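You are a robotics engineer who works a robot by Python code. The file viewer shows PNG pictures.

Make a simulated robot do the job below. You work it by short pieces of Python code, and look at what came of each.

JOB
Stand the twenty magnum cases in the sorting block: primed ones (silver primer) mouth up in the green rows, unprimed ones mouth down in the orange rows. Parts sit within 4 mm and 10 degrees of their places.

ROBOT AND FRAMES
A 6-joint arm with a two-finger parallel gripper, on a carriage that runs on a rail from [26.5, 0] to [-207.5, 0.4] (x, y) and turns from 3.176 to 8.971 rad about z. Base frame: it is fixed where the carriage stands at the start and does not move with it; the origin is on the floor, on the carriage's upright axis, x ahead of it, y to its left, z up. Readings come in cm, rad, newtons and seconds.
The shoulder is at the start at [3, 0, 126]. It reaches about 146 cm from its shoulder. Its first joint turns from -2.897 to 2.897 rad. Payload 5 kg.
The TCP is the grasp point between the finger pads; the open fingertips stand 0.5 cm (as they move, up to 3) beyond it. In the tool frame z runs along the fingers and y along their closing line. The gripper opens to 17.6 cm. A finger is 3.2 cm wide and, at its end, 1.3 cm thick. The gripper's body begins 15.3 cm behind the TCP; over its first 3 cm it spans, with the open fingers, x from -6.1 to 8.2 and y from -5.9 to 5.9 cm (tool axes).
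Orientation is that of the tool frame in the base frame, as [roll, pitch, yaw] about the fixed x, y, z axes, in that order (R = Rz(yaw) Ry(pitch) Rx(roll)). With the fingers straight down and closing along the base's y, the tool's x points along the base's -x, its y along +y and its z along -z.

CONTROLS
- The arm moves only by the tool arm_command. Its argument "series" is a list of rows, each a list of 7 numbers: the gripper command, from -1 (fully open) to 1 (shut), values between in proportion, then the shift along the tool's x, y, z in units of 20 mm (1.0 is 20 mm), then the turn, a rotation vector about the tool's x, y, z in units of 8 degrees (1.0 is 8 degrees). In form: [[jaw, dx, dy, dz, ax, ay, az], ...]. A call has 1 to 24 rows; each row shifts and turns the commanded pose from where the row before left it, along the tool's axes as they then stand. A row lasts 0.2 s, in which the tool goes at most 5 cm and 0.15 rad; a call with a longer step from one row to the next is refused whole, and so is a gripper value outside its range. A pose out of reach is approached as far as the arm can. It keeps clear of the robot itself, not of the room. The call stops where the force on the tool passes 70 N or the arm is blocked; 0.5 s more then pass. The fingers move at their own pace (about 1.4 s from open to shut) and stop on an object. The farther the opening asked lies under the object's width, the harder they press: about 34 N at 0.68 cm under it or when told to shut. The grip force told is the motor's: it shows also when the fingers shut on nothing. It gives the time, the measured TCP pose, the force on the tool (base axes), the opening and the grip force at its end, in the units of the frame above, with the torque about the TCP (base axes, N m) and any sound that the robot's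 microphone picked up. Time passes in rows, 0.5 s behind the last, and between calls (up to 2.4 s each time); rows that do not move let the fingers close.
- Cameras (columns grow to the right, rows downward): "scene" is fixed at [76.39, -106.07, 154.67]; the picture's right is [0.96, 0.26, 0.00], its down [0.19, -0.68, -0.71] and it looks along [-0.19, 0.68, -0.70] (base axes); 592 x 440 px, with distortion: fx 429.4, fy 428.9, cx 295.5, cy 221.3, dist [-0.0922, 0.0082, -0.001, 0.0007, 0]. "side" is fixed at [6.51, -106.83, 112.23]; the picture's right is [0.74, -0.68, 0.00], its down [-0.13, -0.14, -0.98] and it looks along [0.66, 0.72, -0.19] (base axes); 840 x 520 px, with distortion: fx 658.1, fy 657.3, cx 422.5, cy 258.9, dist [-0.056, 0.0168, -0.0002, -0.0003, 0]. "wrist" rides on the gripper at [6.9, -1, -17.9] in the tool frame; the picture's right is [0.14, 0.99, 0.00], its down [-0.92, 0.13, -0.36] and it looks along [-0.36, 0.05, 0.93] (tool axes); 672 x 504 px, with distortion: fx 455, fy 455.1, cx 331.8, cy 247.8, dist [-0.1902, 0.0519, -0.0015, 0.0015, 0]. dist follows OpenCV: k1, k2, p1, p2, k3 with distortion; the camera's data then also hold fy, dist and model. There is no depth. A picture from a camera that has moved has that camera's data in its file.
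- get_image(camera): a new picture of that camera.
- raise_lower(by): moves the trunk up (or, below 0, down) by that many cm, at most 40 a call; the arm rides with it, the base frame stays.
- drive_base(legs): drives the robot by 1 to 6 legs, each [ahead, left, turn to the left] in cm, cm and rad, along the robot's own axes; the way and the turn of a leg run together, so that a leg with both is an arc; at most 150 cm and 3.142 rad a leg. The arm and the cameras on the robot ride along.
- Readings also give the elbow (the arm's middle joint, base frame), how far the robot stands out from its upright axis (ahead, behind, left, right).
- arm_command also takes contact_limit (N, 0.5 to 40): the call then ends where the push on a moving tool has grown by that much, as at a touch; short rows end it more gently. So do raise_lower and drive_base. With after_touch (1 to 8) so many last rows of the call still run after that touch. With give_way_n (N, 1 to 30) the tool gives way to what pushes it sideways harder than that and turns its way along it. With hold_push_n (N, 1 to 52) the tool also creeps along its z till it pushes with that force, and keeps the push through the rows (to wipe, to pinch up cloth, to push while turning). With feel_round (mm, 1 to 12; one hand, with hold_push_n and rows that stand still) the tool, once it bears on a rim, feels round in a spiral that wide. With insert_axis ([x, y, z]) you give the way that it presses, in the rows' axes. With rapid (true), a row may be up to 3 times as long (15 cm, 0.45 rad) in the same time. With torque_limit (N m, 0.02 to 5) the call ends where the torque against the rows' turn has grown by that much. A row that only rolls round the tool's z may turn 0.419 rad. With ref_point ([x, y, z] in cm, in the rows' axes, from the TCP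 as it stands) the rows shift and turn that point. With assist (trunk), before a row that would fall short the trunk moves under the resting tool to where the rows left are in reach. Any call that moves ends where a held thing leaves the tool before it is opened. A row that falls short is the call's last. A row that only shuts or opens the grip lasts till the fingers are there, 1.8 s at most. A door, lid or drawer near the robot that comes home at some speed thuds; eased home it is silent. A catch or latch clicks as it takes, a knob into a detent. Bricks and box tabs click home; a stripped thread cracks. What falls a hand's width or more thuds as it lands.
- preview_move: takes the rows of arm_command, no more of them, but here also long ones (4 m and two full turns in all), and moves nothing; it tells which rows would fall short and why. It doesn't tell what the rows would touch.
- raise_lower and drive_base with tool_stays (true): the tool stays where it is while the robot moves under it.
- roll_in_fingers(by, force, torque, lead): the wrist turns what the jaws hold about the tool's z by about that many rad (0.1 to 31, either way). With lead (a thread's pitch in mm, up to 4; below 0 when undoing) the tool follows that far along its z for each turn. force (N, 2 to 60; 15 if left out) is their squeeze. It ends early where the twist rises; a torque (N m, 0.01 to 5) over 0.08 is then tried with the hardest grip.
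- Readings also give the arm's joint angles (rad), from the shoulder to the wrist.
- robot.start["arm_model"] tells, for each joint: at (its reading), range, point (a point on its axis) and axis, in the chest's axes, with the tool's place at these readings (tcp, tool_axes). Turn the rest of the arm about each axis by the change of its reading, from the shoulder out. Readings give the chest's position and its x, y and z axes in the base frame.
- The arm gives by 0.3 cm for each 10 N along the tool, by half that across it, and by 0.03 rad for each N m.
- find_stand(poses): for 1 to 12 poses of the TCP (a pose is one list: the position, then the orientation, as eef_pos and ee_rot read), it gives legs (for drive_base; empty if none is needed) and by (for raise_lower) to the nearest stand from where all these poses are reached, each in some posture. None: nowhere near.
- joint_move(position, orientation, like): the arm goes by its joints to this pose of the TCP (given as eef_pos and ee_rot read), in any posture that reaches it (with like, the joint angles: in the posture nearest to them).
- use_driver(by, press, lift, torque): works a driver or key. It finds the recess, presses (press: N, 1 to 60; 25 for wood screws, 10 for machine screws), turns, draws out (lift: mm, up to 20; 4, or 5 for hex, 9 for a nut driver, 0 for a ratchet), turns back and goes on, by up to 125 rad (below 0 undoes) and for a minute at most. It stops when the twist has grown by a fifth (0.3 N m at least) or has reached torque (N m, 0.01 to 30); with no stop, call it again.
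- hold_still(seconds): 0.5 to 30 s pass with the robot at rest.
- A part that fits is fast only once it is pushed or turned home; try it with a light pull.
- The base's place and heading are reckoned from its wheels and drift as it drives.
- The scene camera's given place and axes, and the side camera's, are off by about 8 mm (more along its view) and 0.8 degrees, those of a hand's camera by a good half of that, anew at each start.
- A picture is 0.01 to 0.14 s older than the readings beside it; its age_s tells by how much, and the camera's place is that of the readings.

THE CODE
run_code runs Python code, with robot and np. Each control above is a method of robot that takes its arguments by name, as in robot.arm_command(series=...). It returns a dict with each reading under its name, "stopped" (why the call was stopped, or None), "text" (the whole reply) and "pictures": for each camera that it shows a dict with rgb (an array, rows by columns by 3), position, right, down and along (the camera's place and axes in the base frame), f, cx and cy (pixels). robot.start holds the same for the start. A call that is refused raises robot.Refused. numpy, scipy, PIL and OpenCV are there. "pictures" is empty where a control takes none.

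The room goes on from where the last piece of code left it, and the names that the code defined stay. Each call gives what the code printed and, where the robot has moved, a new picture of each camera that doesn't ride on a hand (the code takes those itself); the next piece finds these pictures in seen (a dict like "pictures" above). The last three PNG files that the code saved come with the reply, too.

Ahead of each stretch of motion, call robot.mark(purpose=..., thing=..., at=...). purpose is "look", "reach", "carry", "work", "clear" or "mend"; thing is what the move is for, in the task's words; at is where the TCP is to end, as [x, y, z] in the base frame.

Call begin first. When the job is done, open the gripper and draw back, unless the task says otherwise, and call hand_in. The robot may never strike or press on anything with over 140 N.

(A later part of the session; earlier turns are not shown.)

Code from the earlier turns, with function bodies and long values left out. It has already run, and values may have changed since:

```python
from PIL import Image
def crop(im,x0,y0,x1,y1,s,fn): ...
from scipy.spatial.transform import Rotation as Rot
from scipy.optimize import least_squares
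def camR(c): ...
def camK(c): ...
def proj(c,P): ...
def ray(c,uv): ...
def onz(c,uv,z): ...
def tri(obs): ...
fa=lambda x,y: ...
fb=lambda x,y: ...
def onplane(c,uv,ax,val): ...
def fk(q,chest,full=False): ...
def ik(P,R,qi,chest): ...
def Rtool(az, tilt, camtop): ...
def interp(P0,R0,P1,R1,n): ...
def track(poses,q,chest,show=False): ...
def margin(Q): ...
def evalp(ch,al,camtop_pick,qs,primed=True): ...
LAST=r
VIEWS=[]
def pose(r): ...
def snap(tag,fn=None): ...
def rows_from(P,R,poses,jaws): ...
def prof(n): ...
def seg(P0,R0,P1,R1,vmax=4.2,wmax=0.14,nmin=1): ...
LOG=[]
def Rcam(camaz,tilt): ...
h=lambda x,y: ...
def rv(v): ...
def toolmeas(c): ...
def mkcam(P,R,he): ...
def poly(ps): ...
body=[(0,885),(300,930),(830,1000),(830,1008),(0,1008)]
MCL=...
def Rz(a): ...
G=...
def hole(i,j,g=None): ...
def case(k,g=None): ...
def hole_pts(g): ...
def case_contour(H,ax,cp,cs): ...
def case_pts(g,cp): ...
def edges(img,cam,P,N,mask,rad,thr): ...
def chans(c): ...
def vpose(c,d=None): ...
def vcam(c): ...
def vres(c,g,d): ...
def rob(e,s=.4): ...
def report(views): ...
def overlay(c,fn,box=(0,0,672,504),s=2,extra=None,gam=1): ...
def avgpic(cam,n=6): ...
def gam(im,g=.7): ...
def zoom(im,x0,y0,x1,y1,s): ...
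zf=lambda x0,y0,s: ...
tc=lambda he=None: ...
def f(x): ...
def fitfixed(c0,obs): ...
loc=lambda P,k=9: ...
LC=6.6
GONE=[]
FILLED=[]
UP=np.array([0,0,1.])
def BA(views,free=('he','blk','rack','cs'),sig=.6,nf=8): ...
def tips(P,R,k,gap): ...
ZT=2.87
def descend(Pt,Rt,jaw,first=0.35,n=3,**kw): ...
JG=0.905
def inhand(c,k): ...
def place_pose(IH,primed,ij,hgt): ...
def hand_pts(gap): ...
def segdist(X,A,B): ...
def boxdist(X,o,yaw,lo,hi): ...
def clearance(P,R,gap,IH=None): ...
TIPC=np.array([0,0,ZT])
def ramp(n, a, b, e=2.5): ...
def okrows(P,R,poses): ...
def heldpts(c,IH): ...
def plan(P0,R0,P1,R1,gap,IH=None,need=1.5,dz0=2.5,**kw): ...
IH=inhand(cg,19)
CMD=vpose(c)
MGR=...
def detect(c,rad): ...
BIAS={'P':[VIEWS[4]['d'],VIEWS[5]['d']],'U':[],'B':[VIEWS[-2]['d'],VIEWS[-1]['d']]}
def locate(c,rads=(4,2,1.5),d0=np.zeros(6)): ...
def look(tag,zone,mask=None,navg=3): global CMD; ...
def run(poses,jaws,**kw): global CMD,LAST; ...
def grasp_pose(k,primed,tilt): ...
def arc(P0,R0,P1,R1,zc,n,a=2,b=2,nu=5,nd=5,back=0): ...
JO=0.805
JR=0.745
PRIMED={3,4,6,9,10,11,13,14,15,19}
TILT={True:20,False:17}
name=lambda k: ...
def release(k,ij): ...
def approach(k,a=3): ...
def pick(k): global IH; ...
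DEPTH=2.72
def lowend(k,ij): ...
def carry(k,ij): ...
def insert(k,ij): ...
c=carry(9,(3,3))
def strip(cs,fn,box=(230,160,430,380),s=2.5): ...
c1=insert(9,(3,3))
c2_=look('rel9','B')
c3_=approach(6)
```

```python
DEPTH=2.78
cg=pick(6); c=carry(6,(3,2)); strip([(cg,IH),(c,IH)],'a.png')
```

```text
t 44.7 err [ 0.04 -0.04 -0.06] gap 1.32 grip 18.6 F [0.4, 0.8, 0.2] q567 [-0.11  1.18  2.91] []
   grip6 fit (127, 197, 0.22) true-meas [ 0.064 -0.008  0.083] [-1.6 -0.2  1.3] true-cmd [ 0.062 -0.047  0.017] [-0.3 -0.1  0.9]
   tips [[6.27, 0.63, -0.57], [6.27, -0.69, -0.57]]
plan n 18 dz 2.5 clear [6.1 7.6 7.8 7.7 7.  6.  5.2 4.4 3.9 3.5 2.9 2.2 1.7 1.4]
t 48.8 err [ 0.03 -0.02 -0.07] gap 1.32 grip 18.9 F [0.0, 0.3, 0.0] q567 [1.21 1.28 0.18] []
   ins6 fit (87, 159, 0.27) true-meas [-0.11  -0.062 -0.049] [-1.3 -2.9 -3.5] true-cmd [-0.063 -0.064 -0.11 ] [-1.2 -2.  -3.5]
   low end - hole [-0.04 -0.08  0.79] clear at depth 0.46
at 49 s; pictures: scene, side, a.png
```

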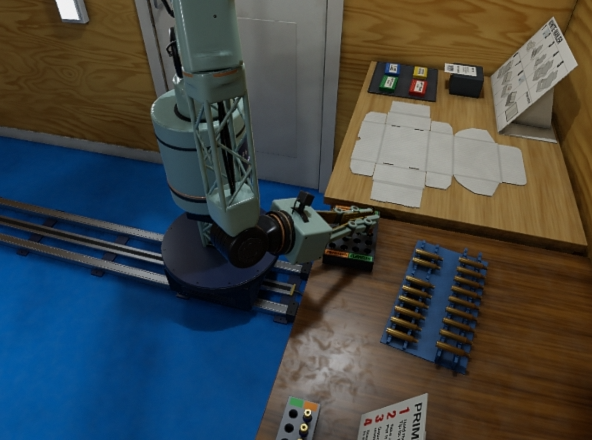

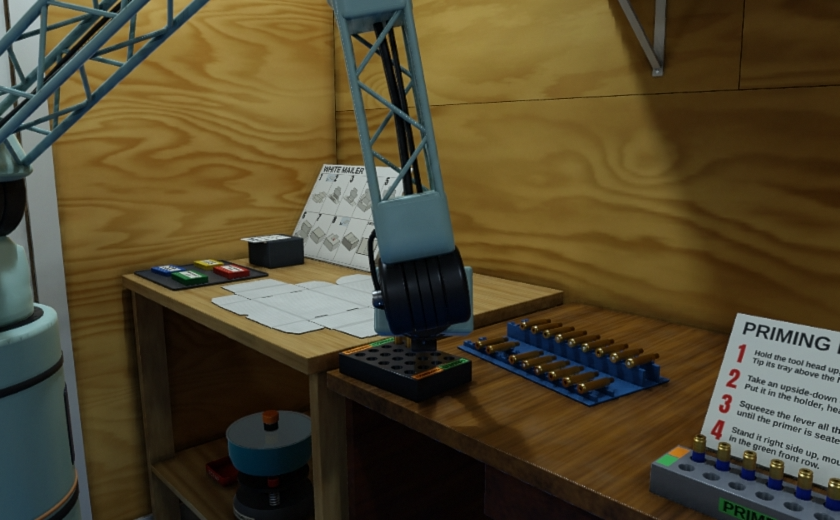

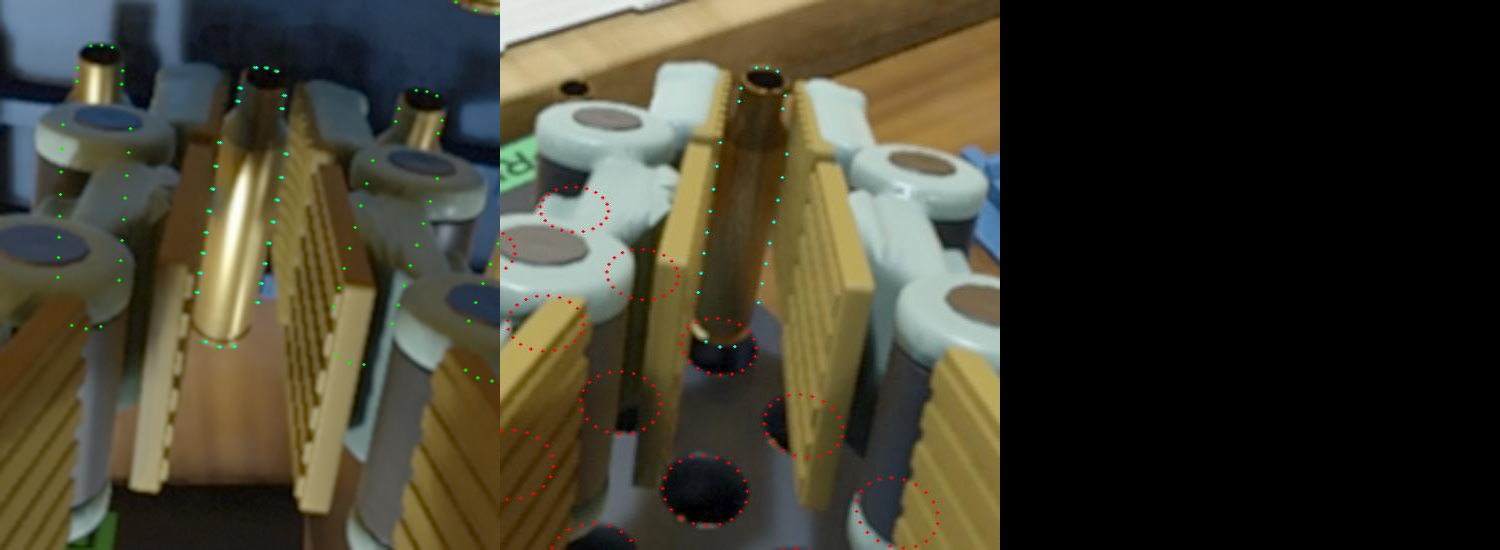

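```python
def cycle(k0,ij0,k1,ij1):
    c1=insert(k0,ij0); ih0=IH; release(k0,ij0); c2=look('rel%d'%k0,'B'); c3=approach(k1)
    assert c3['fit'][2]<.4 and np.abs(c3['d'][:3]).max()<.3
    c4=pick(k1); c5=carry(k1,ij1); strip([(c1,ih0),(c2,None),(c3,None),(c4,IH),(c5,IH)],'a.png')
cycle(6,(3,2),4,(3,1))
```

```text
t 51.0 err [0.04 0.   0.06] gap 1.32 grip 18.5 F [-0.2, 0.7, -0.5] q567 [1.23 1.26 0.14] []
   in6 fit (80, 119, 0.27) true-meas [-0.066 -0.009 -0.118] [-1.1 -2.3 -2.7] true-cmd [-0.016 -0.008 -0.01 ] [-3.1 -0.5 -4.3]
   low end - hole [-0.   -0.03 -2.8 ]
t 51.5 err [0.05 0.01 0.08] gap 2.19 grip 0.1 F [-0.4, -0.2, 0.2] q567 [1.23 1.26 0.14] ['mean force: [0.4, 0.04, -0.11]']
   rel6 fit (80, 117, 0.28) true-meas [-0.068 -0.006 -0.123] [-1.  -1.9 -3. ] true-cmd [-0.004  0.006  0.007] [-0.5  0.3 -0. ]
plan n 18 dz 4.5 clear [1.7 1.7 1.8 2.4 3.7 5.2 6.6 7.  6.8 6.8 6.5 5.5 3.9 2.2]
t 55.6 err [0.04 0.17 0.04] gap 1.71 grip 0.0 F [0.0, -0.1, -0.5] q567 [-0.12  1.25  2.84] []
   pre4 fit (20, 232, 0.19) true-meas [ 0.075 -0.017 -0.029] [0.2 1.  0.4] true-cmd [0.156 0.173 0.009] [7.4 2.6 7.2]
   tips [[6.3, 1.09, 1.63], [6.32, -0.63, 1.61]]
t 57.5 err [-0.03  0.04 -0.04] gap 1.33 grip 18.2 F [-0.8, 1.2, -0.4] q567 [-0.13  1.22  2.86] []
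   grip4 fit (29, 204, 0.2) true-meas [ 0.06  -0.079  0.022] [-0.3 -0.6  1. ] true-cmd [ 0.022  0.03  -0.019] [-1.9 -1.2 -0.6]
   tips [[6.22, 0.7, -0.61], [6.22, -0.63, -0.6]]
plan n 18 dz 2.5 clear [6.1 7.6 7.7 7.5 6.8 5.7 4.9 4.3 3.8 3.5 3.3 2.4 1.8 1.4]
t 61.5 err [-0.08 -0.04  0.06] gap 1.33 grip 17.5 F [0.0, 0.4, 0.0] q567 [1.18 1.3  0.23] []
   ins4 fit (92, 160, 0.24) true-meas [-0.05  -0.094 -0.112] [-2.  -2.4 -3. ] true-cmd [-0.102 -0.046 -0.015] [ 0.3  0.5 -6.2]
   low end - hole [-0.09 -0.06  0.88] clear at depth 0.41
at 61 s; pictures: scene, side, a.png
```

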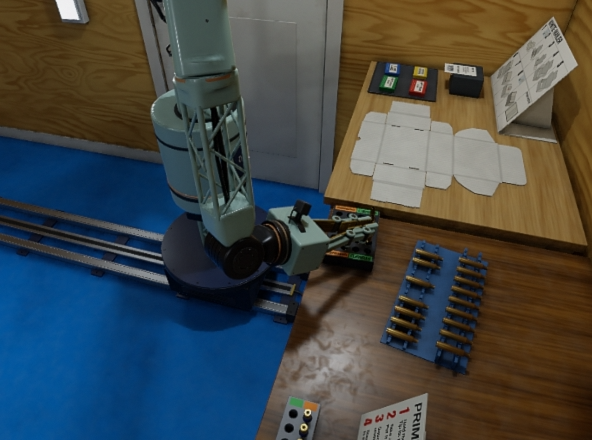

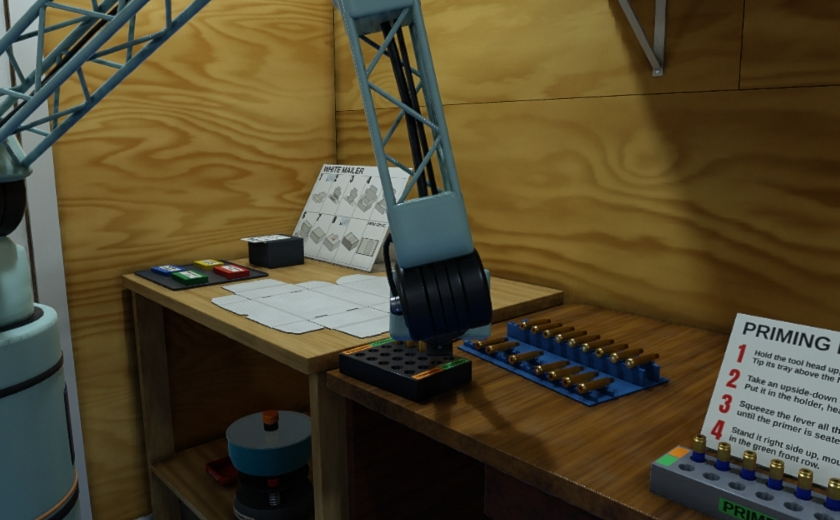

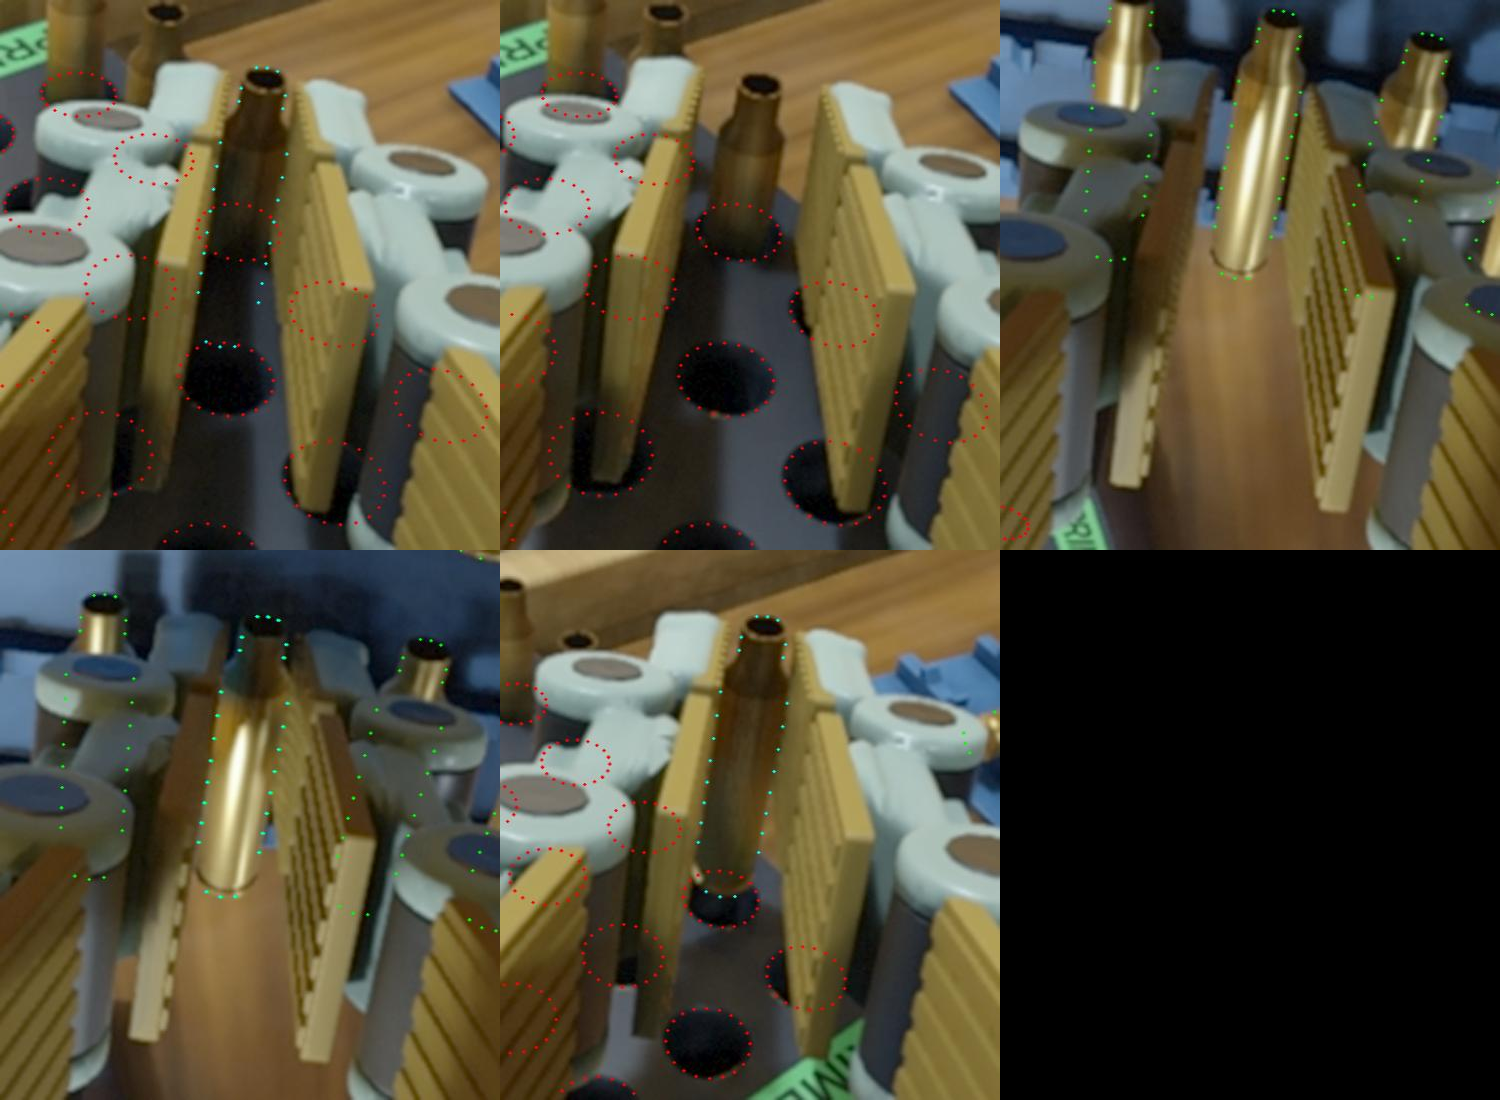

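```python
cycle(4,(3,1),3,(3,0))
```

```text
t 63.7 err [0.16 0.02 0.05] gap 1.33 grip 18.2 F [-0.1, -0.4, -0.6] q567 [1.19 1.29 0.19] []
   in4 fit (102, 125, 0.22) true-meas [-0.083 -0.098 -0.106] [-0.9 -1.6 -2. ] true-cmd [ 0.032 -0.052 -0.085] [-2.1  3.8  3.2]
   low end - hole [ 0.   -0.06 -2.88]
t 64.5 err [0.13 0.07 0.15] gap 2.19 grip 0.1 F [0.0, -0.4, -0.3] q567 [1.19 1.28 0.19] ['mean force: [-0.07, -0.17, 0.15]']
   rel4 fit (97, 127, 0.23) true-meas [-0.082 -0.094 -0.114] [-0.9 -2.  -2.3] true-cmd [0.    0.002 0.006] [-0.3 -0.2 -0.3]
plan n 18 dz 4.5 clear [1.6 1.6 1.8 2.4 3.6 5.1 6.6 6.9 6.6 6.6 6.4 5.4 3.8 2.2]
t 68.5 err [0.23 0.06 0.12] gap 1.72 grip 0.2 F [0.8, 0.1, 0.5] q567 [-0.13  1.27  2.82] []
   pre3 fit (10, 215, 0.21) true-meas [ 0.    -0.028 -0.018] [-0.2  0.1  0.9] true-cmd [0.178 0.103 0.137] [4.5 0.  2.7]
   tips [[6.35, 1.01, 1.75], [6.36, -0.71, 1.75]]
t 70.7 err [-0.07  0.02 -0.03] gap 1.3 grip 18.0 F [0.1, -1.4, -0.9] q567 [-0.14  1.23  2.83] []
   grip3 fit (9, 187, 0.21) true-meas [0.046 0.034 0.003] [ 0.1  0.2 -0.8] true-cmd [-0.042  0.055  0.059] [-5.2 -5.3  3.8]
   tips [[6.17, 0.69, -0.53], [6.17, -0.61, -0.52]]
plan n 18 dz 2.5 clear [6.  7.6 8.  8.1 7.8 6.6 5.5 4.6 3.9 3.5 3.3 2.4 1.8 1.4]
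t 74.8 err [ 0.01  0.01 -0.06] gap 1.3 grip 17.6 F [0.7, -0.3, 0.1] q567 [1.16 1.33 0.26] []
   ins3 fit (105, 173, 0.21) true-meas [-0.048 -0.04  -0.1  ] [-1.4 -2.  -1.5] true-cmd [-0.05  -0.016 -0.103] [ 0.3 -0.5 -6.4]
   low end - hole [-0.03 -0.03  0.8 ] clear at depth 0.35
at 75 s; pictures: scene, side, a.png
```

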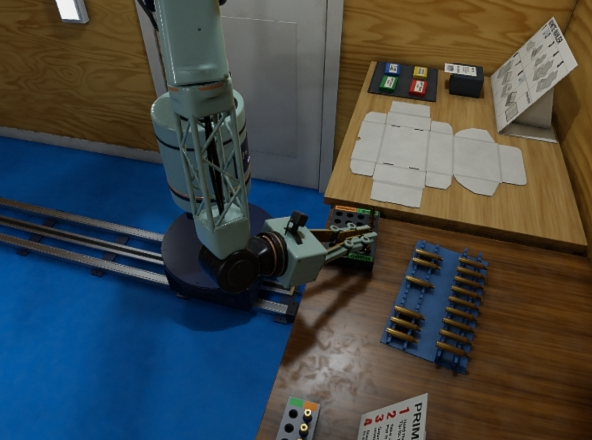

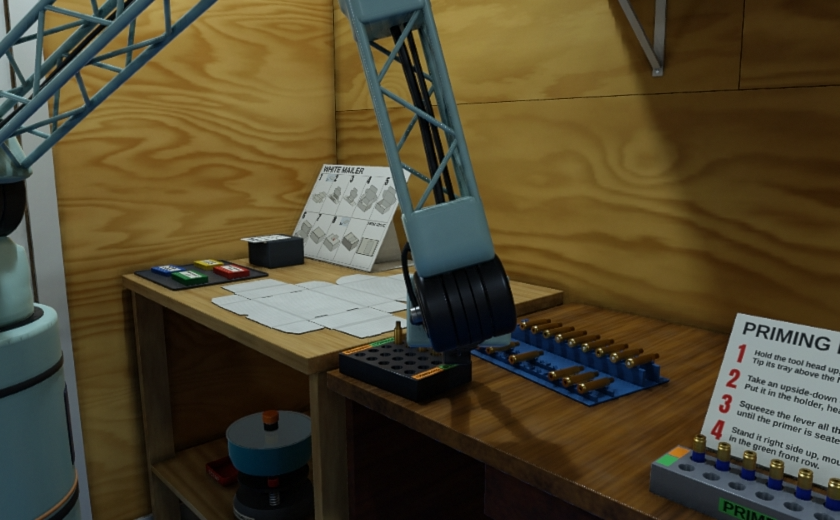

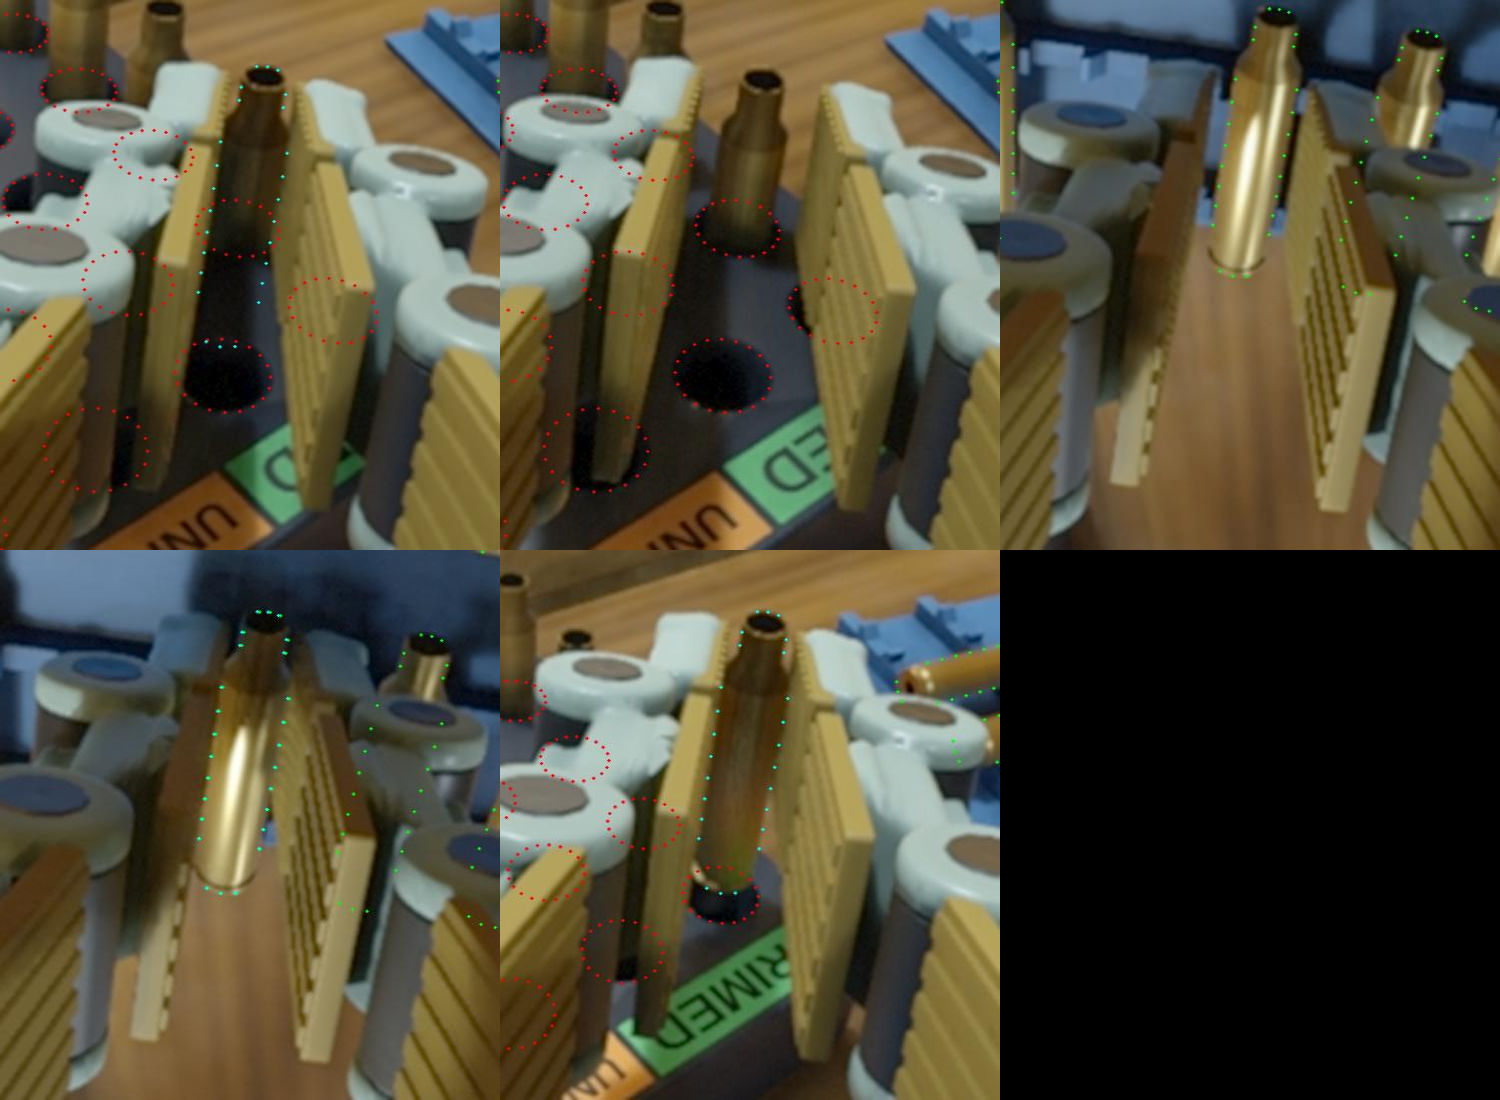

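```python
cycle(3,(3,0),15,(2,4))
```

```text
t 76.9 err [0.06 0.02 0.02] gap 1.3 grip 17.5 F [0.7, 0.1, -0.3] q567 [1.16 1.31 0.23] []
   in3 fit (133, 148, 0.24) true-meas [-0.086 -0.094  0.007] [-0.9 -1.  -2. ] true-cmd [-0.008 -0.045  0.052] [-1.4  1.7  1.6]
   low end - hole [-0.02 -0.05 -2.73]
t 77.7 err [ 0.03  0.11 -0.03] gap 2.21 grip 0.0 F [0.7, -0.2, 0.2] q567 [1.16 1.31 0.23] ['mean force: [-0.22, 0.13, -0.09]']
   rel3 fit (125, 149, 0.25) true-meas [-0.094 -0.091  0.001] [-1.  -1.  -1.9] true-cmd [-0.03   0.042 -0.003] [-0.6 -0.1 -0.4]
plan n 18 dz 4.5 clear [1.9 1.6 1.8 3.  5.  6.6 6.8 7.  6.1 5.7 5.3 4.4 3.2 1.9]
t 81.9 err [0.2  0.15 0.06] gap 1.74 grip 0.1 F [-0.3, -0.2, 0.6] q567 [-0.1   1.48  2.87] []
   pre15 fit (33, 170, 0.28) true-meas [ 0.006 -0.044  0.025] [-0.1 -0.1 -0. ] true-cmd [0.217 0.112 0.091] [5.2 2.1 4.1]
   tips [[6.38, 1.03, 1.71], [6.39, -0.69, 1.7]]
t 83.9 err [-0.03 -0.04 -0.16] gap 1.33 grip 18.0 F [-0.5, 0.6, -0.2] q567 [-0.1   1.45  2.88] []
   grip15 fit (35, 142, 0.28) true-meas [ 0.027 -0.081  0.092] [-0.9 -1.   0.3] true-cmd [ 0.021 -0.064 -0.094] [-3.2  0.7 -3.7]
   tips [[6.23, 0.6, -0.68], [6.23, -0.73, -0.68]]
plan n 18 dz 5.0 clear [6.9 8.3 8.8 9.3 9.1 8.6 7.2 5.2 3.6 2.3 1.7 2.  1.6 1.4]
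t 87.9 err [-0.19  0.04 -0.07] gap 1.33 grip 17.8 F [-0.3, 0.2, -0.2] q567 [1.25 1.25 0.06] []
   ins15 fit (66, 72, 0.33) true-meas [-0.007 -0.131 -0.11 ] [-0.6 -2.  -1.7] true-cmd [-0.186 -0.076 -0.098] [ 7.5 -7.3 -1.6]
   low end - hole [-0.14 -0.04  0.83] clear at depth 0.42
at 88 s; pictures: scene, side, a.png
```

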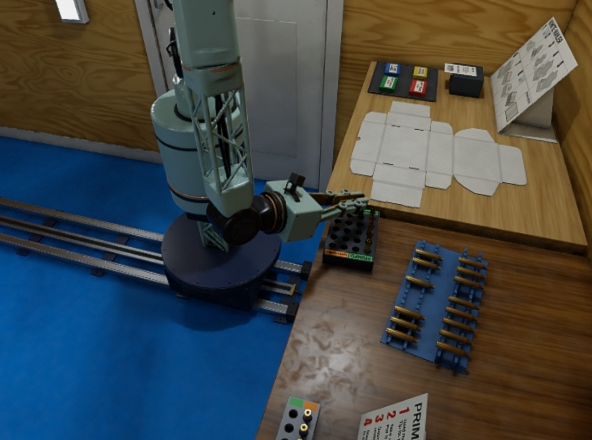

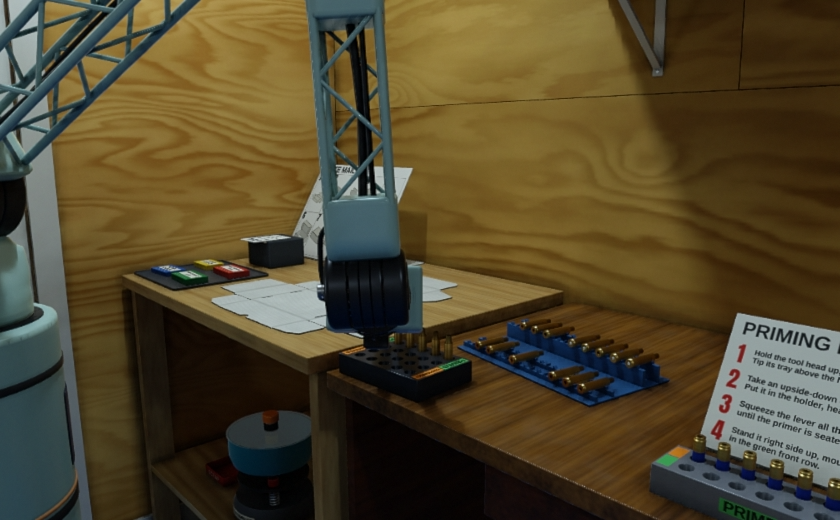

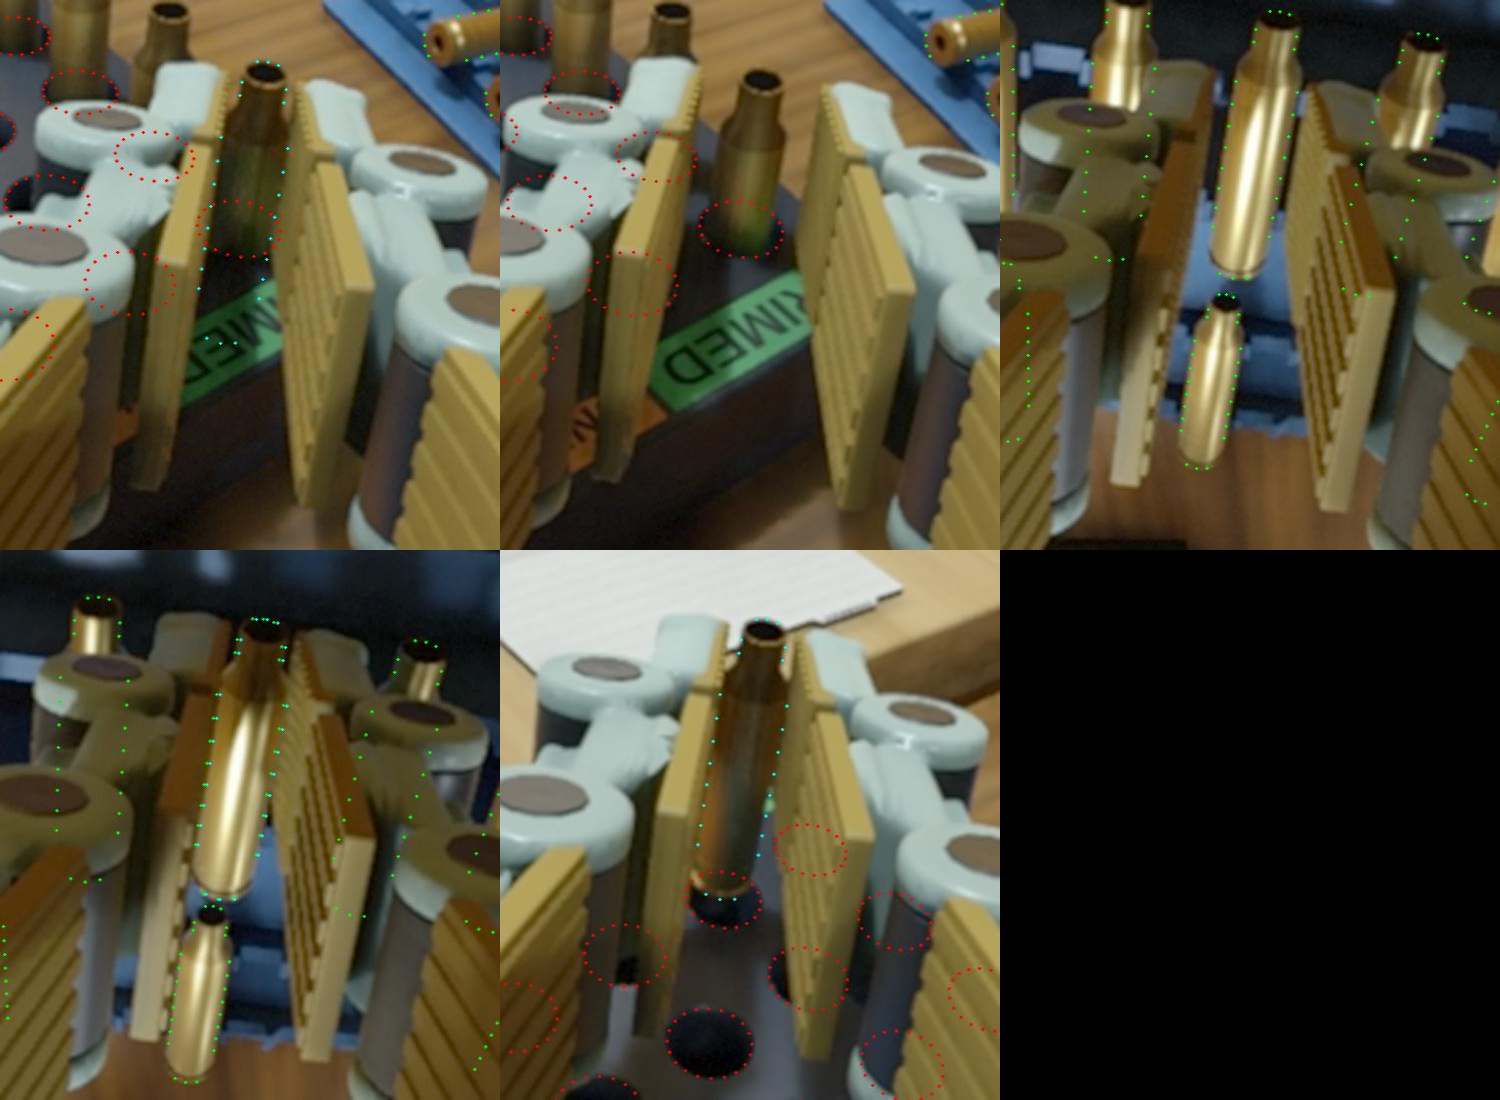

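```python
cycle(15,(2,4),14,(2,3))
```

```text
t 90.1 err [-0.01  0.09  0.16] gap 1.33 grip 18.0 F [-0.3, 0.0, 0.5] q567 [1.27 1.22 0.02] []
   in15 fit (25, 51, 0.2) true-meas [-0.023 -0.078 -0.118] [-0.6 -1.4 -2.7] true-cmd [-0.006  0.012 -0.02 ] [-8.1  2.8 -4.7]
   low end - hole [-0.01 -0.04 -2.82]
t 90.7 err [-0.    0.08  0.18] gap 2.24 grip 0.1 F [-1.4, -0.9, 0.1] q567 [1.27 1.22 0.02] ['mean force: [-0.14, -0.11, -0.24]']
   rel15 fit (39, 50, 0.23) true-meas [ 0.014 -0.092 -0.144] [-0.3 -1.4 -1.6] true-cmd [ 0.036 -0.011 -0.026] [0.4 0.  1.3]
plan n 18 dz 5.0 clear [2.2 2.  1.7 2.4 3.7 5.7 7.4 7.2 7.5 6.3 5.7 4.8 3.5 2. ]
t 94.6 err [ 0.19  0.25 -0.13] gap 1.74 grip 0.0 F [-0.7, 0.4, -0.3] q567 [-0.1   1.51  2.85] []
   pre14 fit (26, 154, 0.24) true-meas [-0.047 -0.033  0.027] [0.9 0.  0.4] true-cmd [ 0.158  0.208 -0.078] [7.6 4.4 1.9]
   tips [[6.3, 1.12, 1.54], [6.3, -0.6, 1.53]]
t 96.7 err [ 0.03  0.03 -0.1 ] gap 1.29 grip 17.9 F [0.1, 0.2, 0.6] q567 [-0.11  1.47  2.85] []
   grip14 fit (25, 134, 0.24) true-meas [-0.01  -0.037  0.014] [-0.2 -0.6  0.5] true-cmd [-0.004 -0.003  0.   ] [-2.3  0.7  2.6]
   tips [[6.19, 0.64, -0.59], [6.2, -0.65, -0.59]]
plan n 18 dz 5.0 clear [6.9 8.5 9.4 9.1 8.6 8.4 7.  5.  3.4 2.2 1.7 2.  1.6 1.4]
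t 100.7 err [-0.06 -0.    0.01] gap 1.29 grip 17.9 F [-0.1, -0.4, -0.2] q567 [1.22 1.26 0.11] []
   ins14 fit (64, 95, 0.27) true-meas [-0.065 -0.092 -0.134] [-0.8 -1.6 -1.9] true-cmd [-0.074 -0.093 -0.101] [-2.1 -3.7 -1.1]
   low end - hole [-0.05 -0.11  0.8 ] clear at depth 0.38
at 101 s; pictures: scene, side, a.png
```

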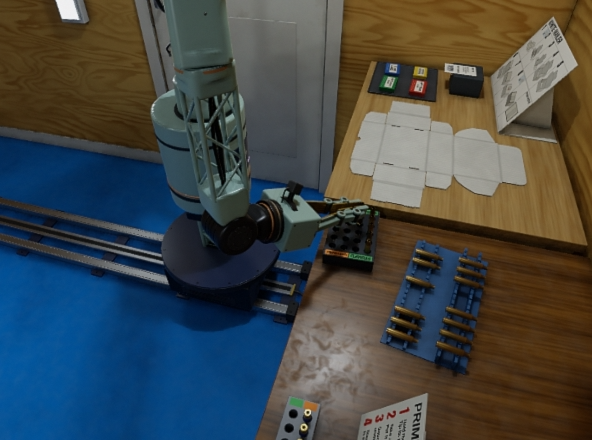

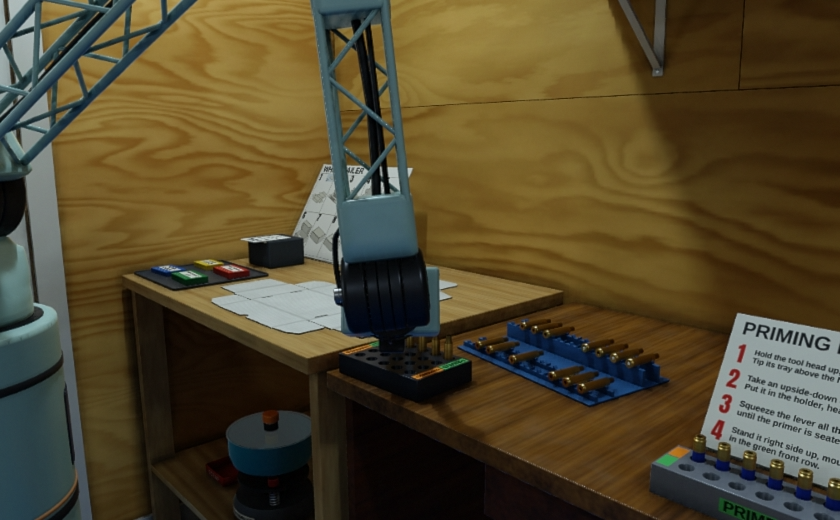

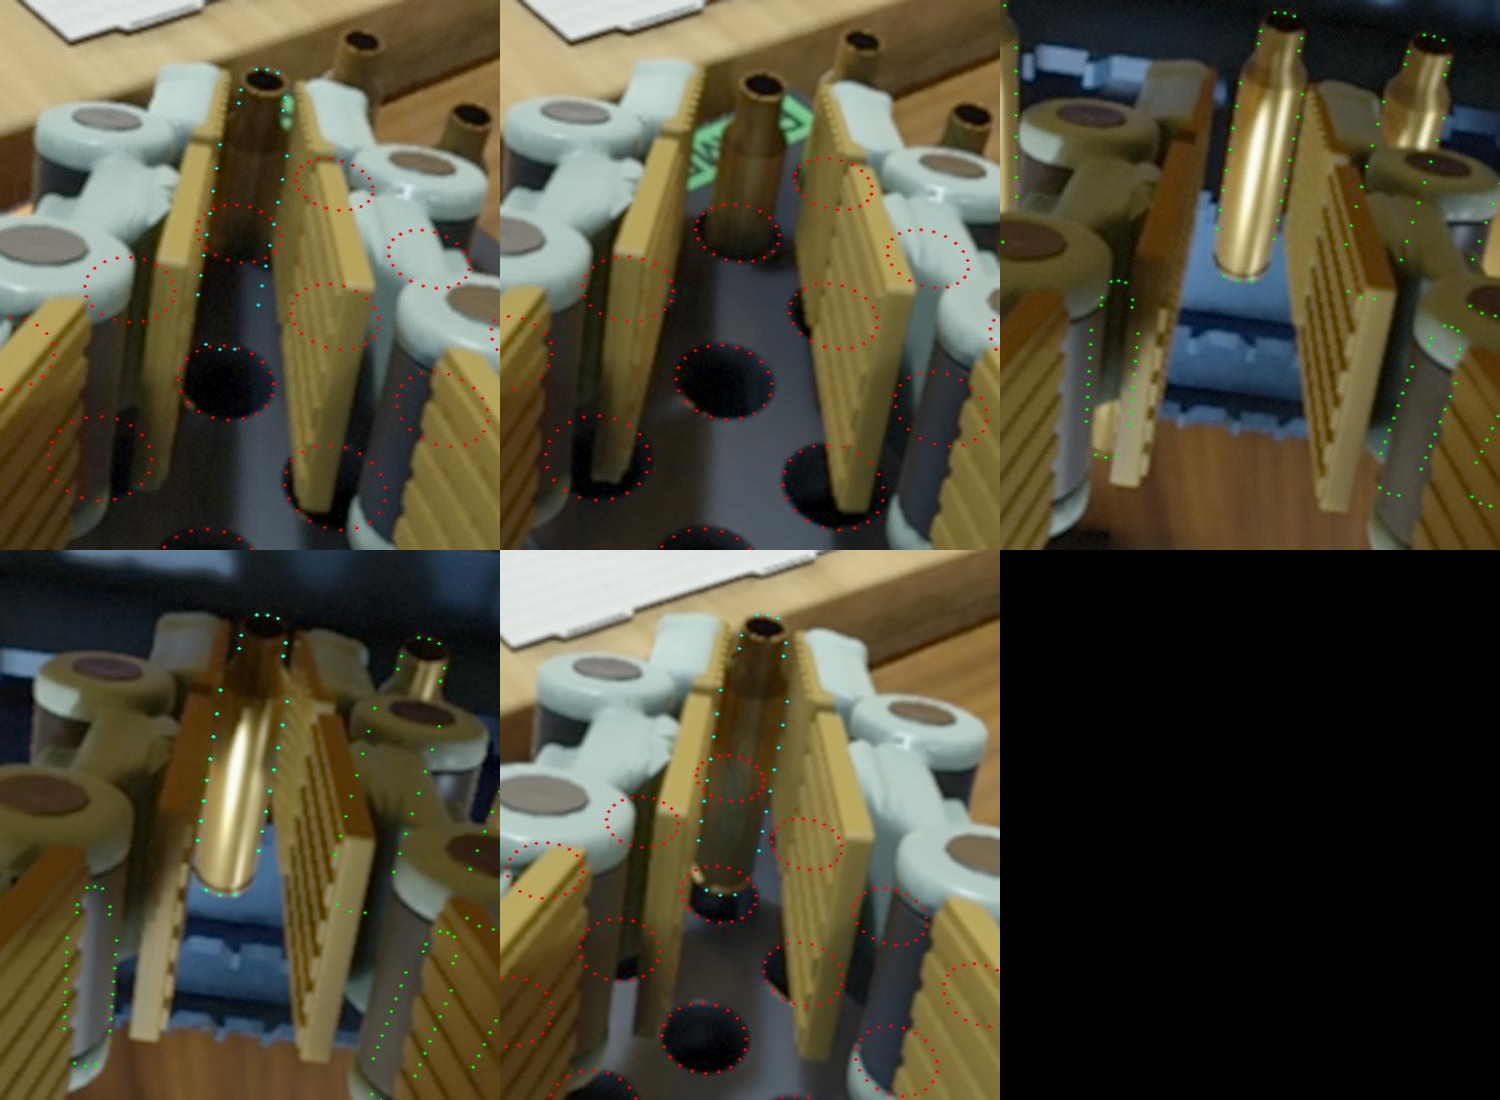

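```python
cycle(14,(2,3),13,(2,2))
```

```text
t 102.8 err [0.09 0.2  0.16] gap 1.29 grip 17.6 F [-0.3, 0.2, -0.2] q567 [1.23 1.24 0.06] []
   in14 fit (33, 76, 0.28) true-meas [-0.07  -0.065 -0.123] [-1.2 -2.5 -2.4] true-cmd [-0.022  0.063  0.082] [-4.9 -0.8 -1.6]
   low end - hole [-0.01  0.03 -2.71]
t 103.6 err [ 0.17 -0.09  0.03] gap 2.2 grip 0.0 F [-0.6, 0.0, -0.2] q567 [1.23 1.24 0.07] ['mean force: [0.27, 0.07, -0.11]']
   rel14 fit (41, 76, 0.24) true-meas [-0.097 -0.071 -0.139] [-0.9 -1.3 -1.5] true-cmd [ 0.018 -0.047 -0.067] [ 5.2  2.2 -0.6]
plan n 18 dz 5.0 clear [2.3 2.  1.7 2.4 3.5 5.4 7.2 7.6 7.5 6.3 5.7 4.8 3.5 2. ]
t 107.7 err [0.24 0.24 0.02] gap 1.73 grip 0.1 F [-0.4, 0.3, 0.6] q567 [-0.11  1.53  2.82] []
   pre13 fit (7, 144, 0.23) true-meas [-0.02  -0.152  0.067] [-0.3 -0.4  1.3] true-cmd [0.15  0.082 0.073] [ 4.5 -1.4  3. ]
   tips [[6.33, 0.99, 1.69], [6.34, -0.73, 1.68]]
t 109.8 err [-0.06 -0.08 -0.06] gap 1.27 grip 17.8 F [0.1, 0.6, -0.6] q567 [-0.12  1.5   2.83] []
   grip13 fit (11, 115, 0.2) true-meas [0.049 0.061 0.059] [ 1.3 -0.1  0.6] true-cmd [-0.043 -0.003  0.002] [-7.   5.2  4.4]
   tips [[6.14, 0.61, -0.59], [6.15, -0.66, -0.58]]
plan n 18 dz 5.0 clear [6.9 8.5 9.4 9.7 8.9 8.3 7.7 5.4 3.3 2.1 1.7 2.  1.6 1.4]
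t 113.9 err [ 0.1   0.16 -0.03] gap 1.27 grip 17.6 F [-0.1, -0.6, -0.6] q567 [1.2  1.27 0.15] []
   ins13 fit (64, 102, 0.27) true-meas [-0.019  0.023 -0.08 ] [-1.1 -2.7 -2.9] true-cmd [ 0.074  0.17  -0.088] [  2.1  -3.7 -10.4]
   low end - hole [0.12 0.16 0.82] clear at depth 0.33
at 114 s; pictures: scene, side, a.png
```

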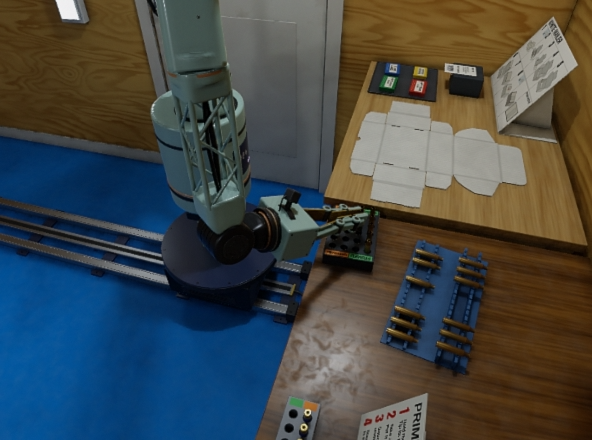

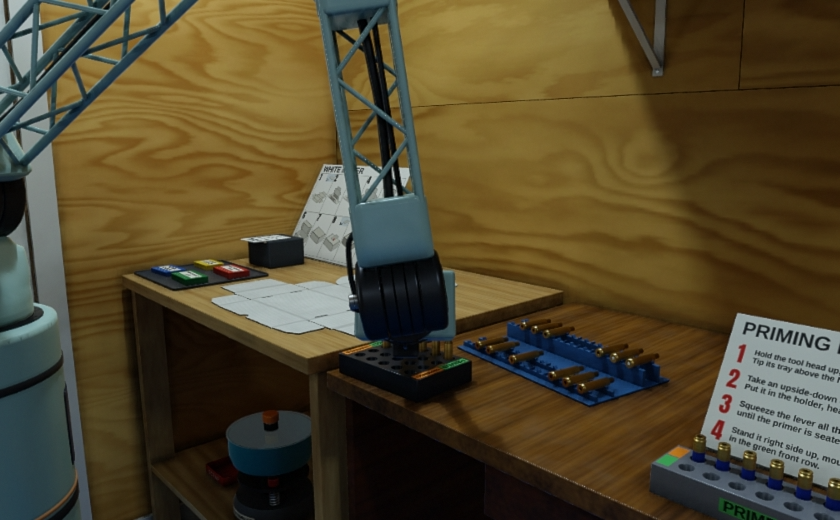

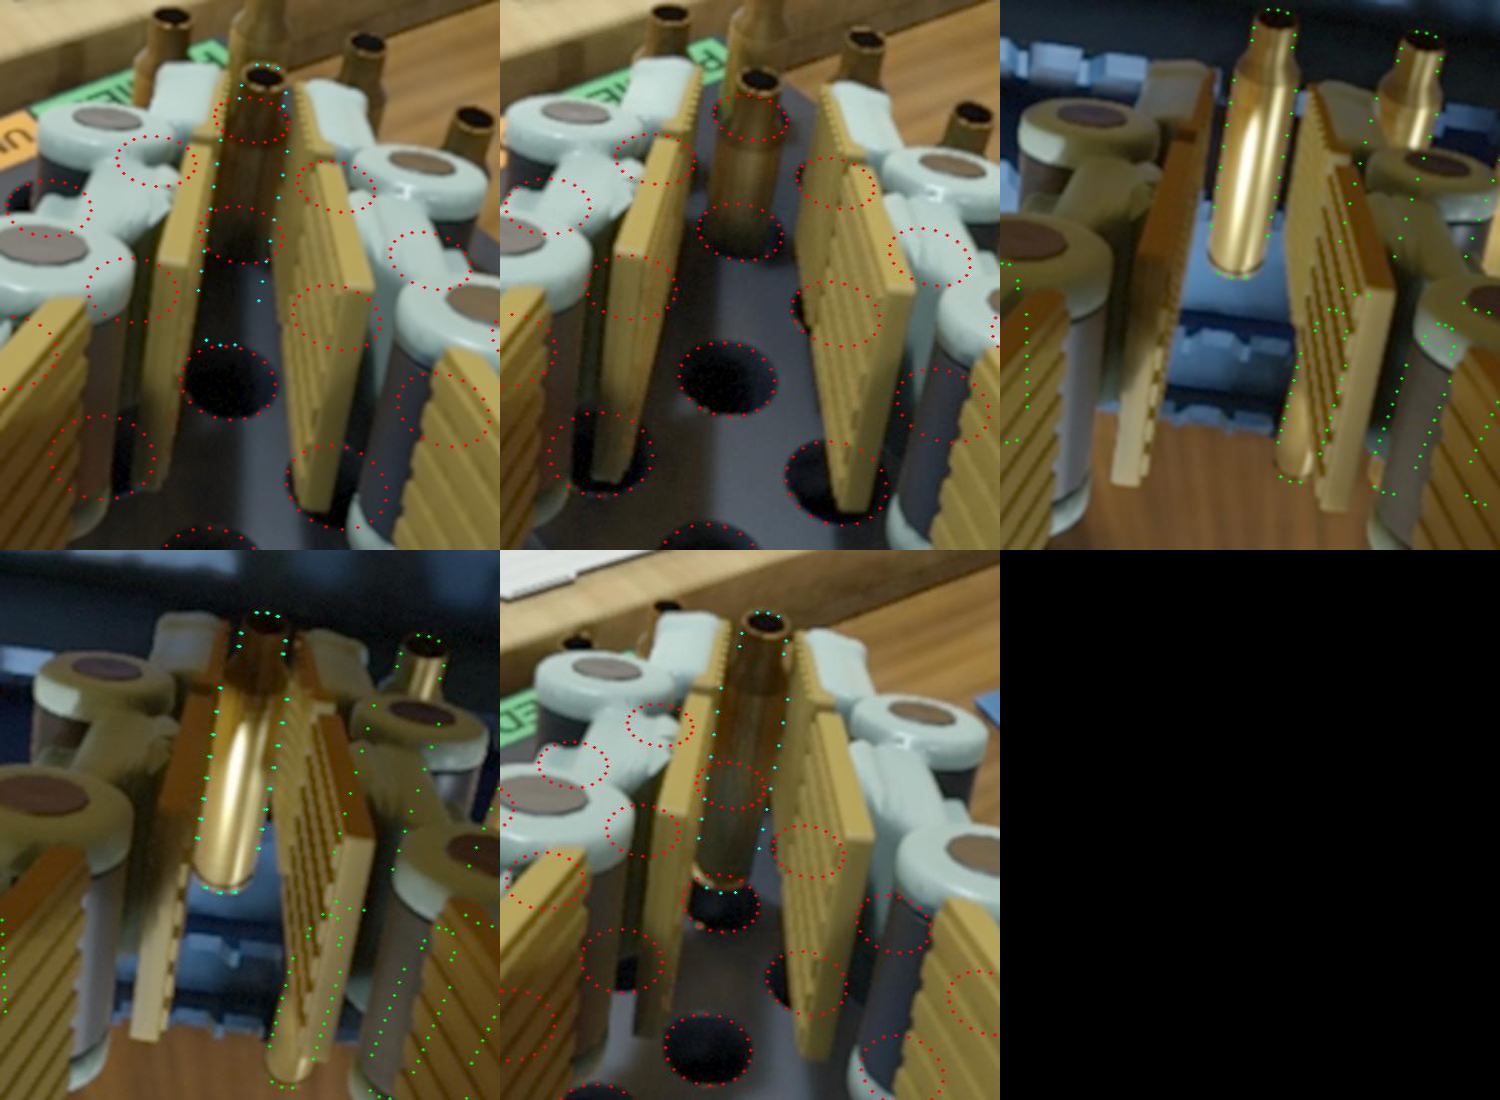

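```python
cycle(13,(2,2),11,(2,1))
```

```text
t 115.9 err [0.05 0.08 0.09] gap 1.27 grip 17.1 F [0.1, -0.3, 0.2] q567 [1.19 1.26 0.12] []
   in13 fit (44, 87, 0.23) true-meas [-0.061 -0.054 -0.111] [-1.2 -2.  -3.1] true-cmd [-0.048 -0.019 -0.015] [-0.  -2.8  3. ]
   low end - hole [-0.04 -0.01 -2.79]
t 116.7 err [0.09 0.1  0.05] gap 2.19 grip 0.0 F [-0.5, 0.3, -0.4] q567 [1.19 1.26 0.12] ['mean force: [0.09, -0.02, -0.19]']
   rel13 fit (49, 90, 0.24) true-meas [-0.058 -0.053 -0.114] [-1.4 -1.6 -2.2] true-cmd [-0.002 -0.    -0.044] [-1.   0.7 -0.4]
plan n 18 dz 5.0 clear [2.4 2.  1.7 2.3 3.4 5.9 7.9 7.4 6.9 6.1 5.7 4.8 3.5 2. ]
t 120.8 err [0.32 0.1  0.01] gap 1.7 grip 0.1 F [-0.6, -1.0, 0.2] q567 [-0.13  1.62  2.76] []
   pre11 fit (0, 119, 0.27) true-meas [-0.083 -0.08   0.028] [-0.6  0.4  0.4] true-cmd [0.198 0.054 0.077] [1.  7.4 1.1]
   tips [[6.36, 0.95, 1.69], [6.36, -0.77, 1.69]]
t 122.7 err [ 0.    0.1  -0.19] gap 1.33 grip 12.9 F [0.4, 0.9, 0.1] q567 [-0.14  1.56  2.77] []
   grip11 fit (0, 77, 0.28) true-meas [-0.046 -0.002  0.064] [ 0.2 -0.2  0.6] true-cmd [-0.055  0.064 -0.097] [-5.  -2.9  1.7]
   tips [[6.14, 0.71, -0.69], [6.15, -0.62, -0.68]]
plan n 18 dz 5.0 clear [6.8 8.2 8.6 9.1 8.8 8.7 9.3 7.5 5.  2.9 1.8 2.  1.7 1.4]
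t 126.7 err [ 0.   -0.04 -0.04] gap 1.33 grip 17.7 F [-0.7, -0.9, -0.5] q567 [1.16 1.31 0.2 ] []
   ins11 fit (59, 114, 0.21) true-meas [-0.064 -0.086 -0.041] [-1.9 -2.5 -2.8] true-cmd [-0.061 -0.078 -0.112] [ 5.6 -0.9 -5.1]
   low end - hole [-0.05 -0.06  0.8 ] clear at depth 0.33
at 127 s; pictures: scene, side, a.png
```

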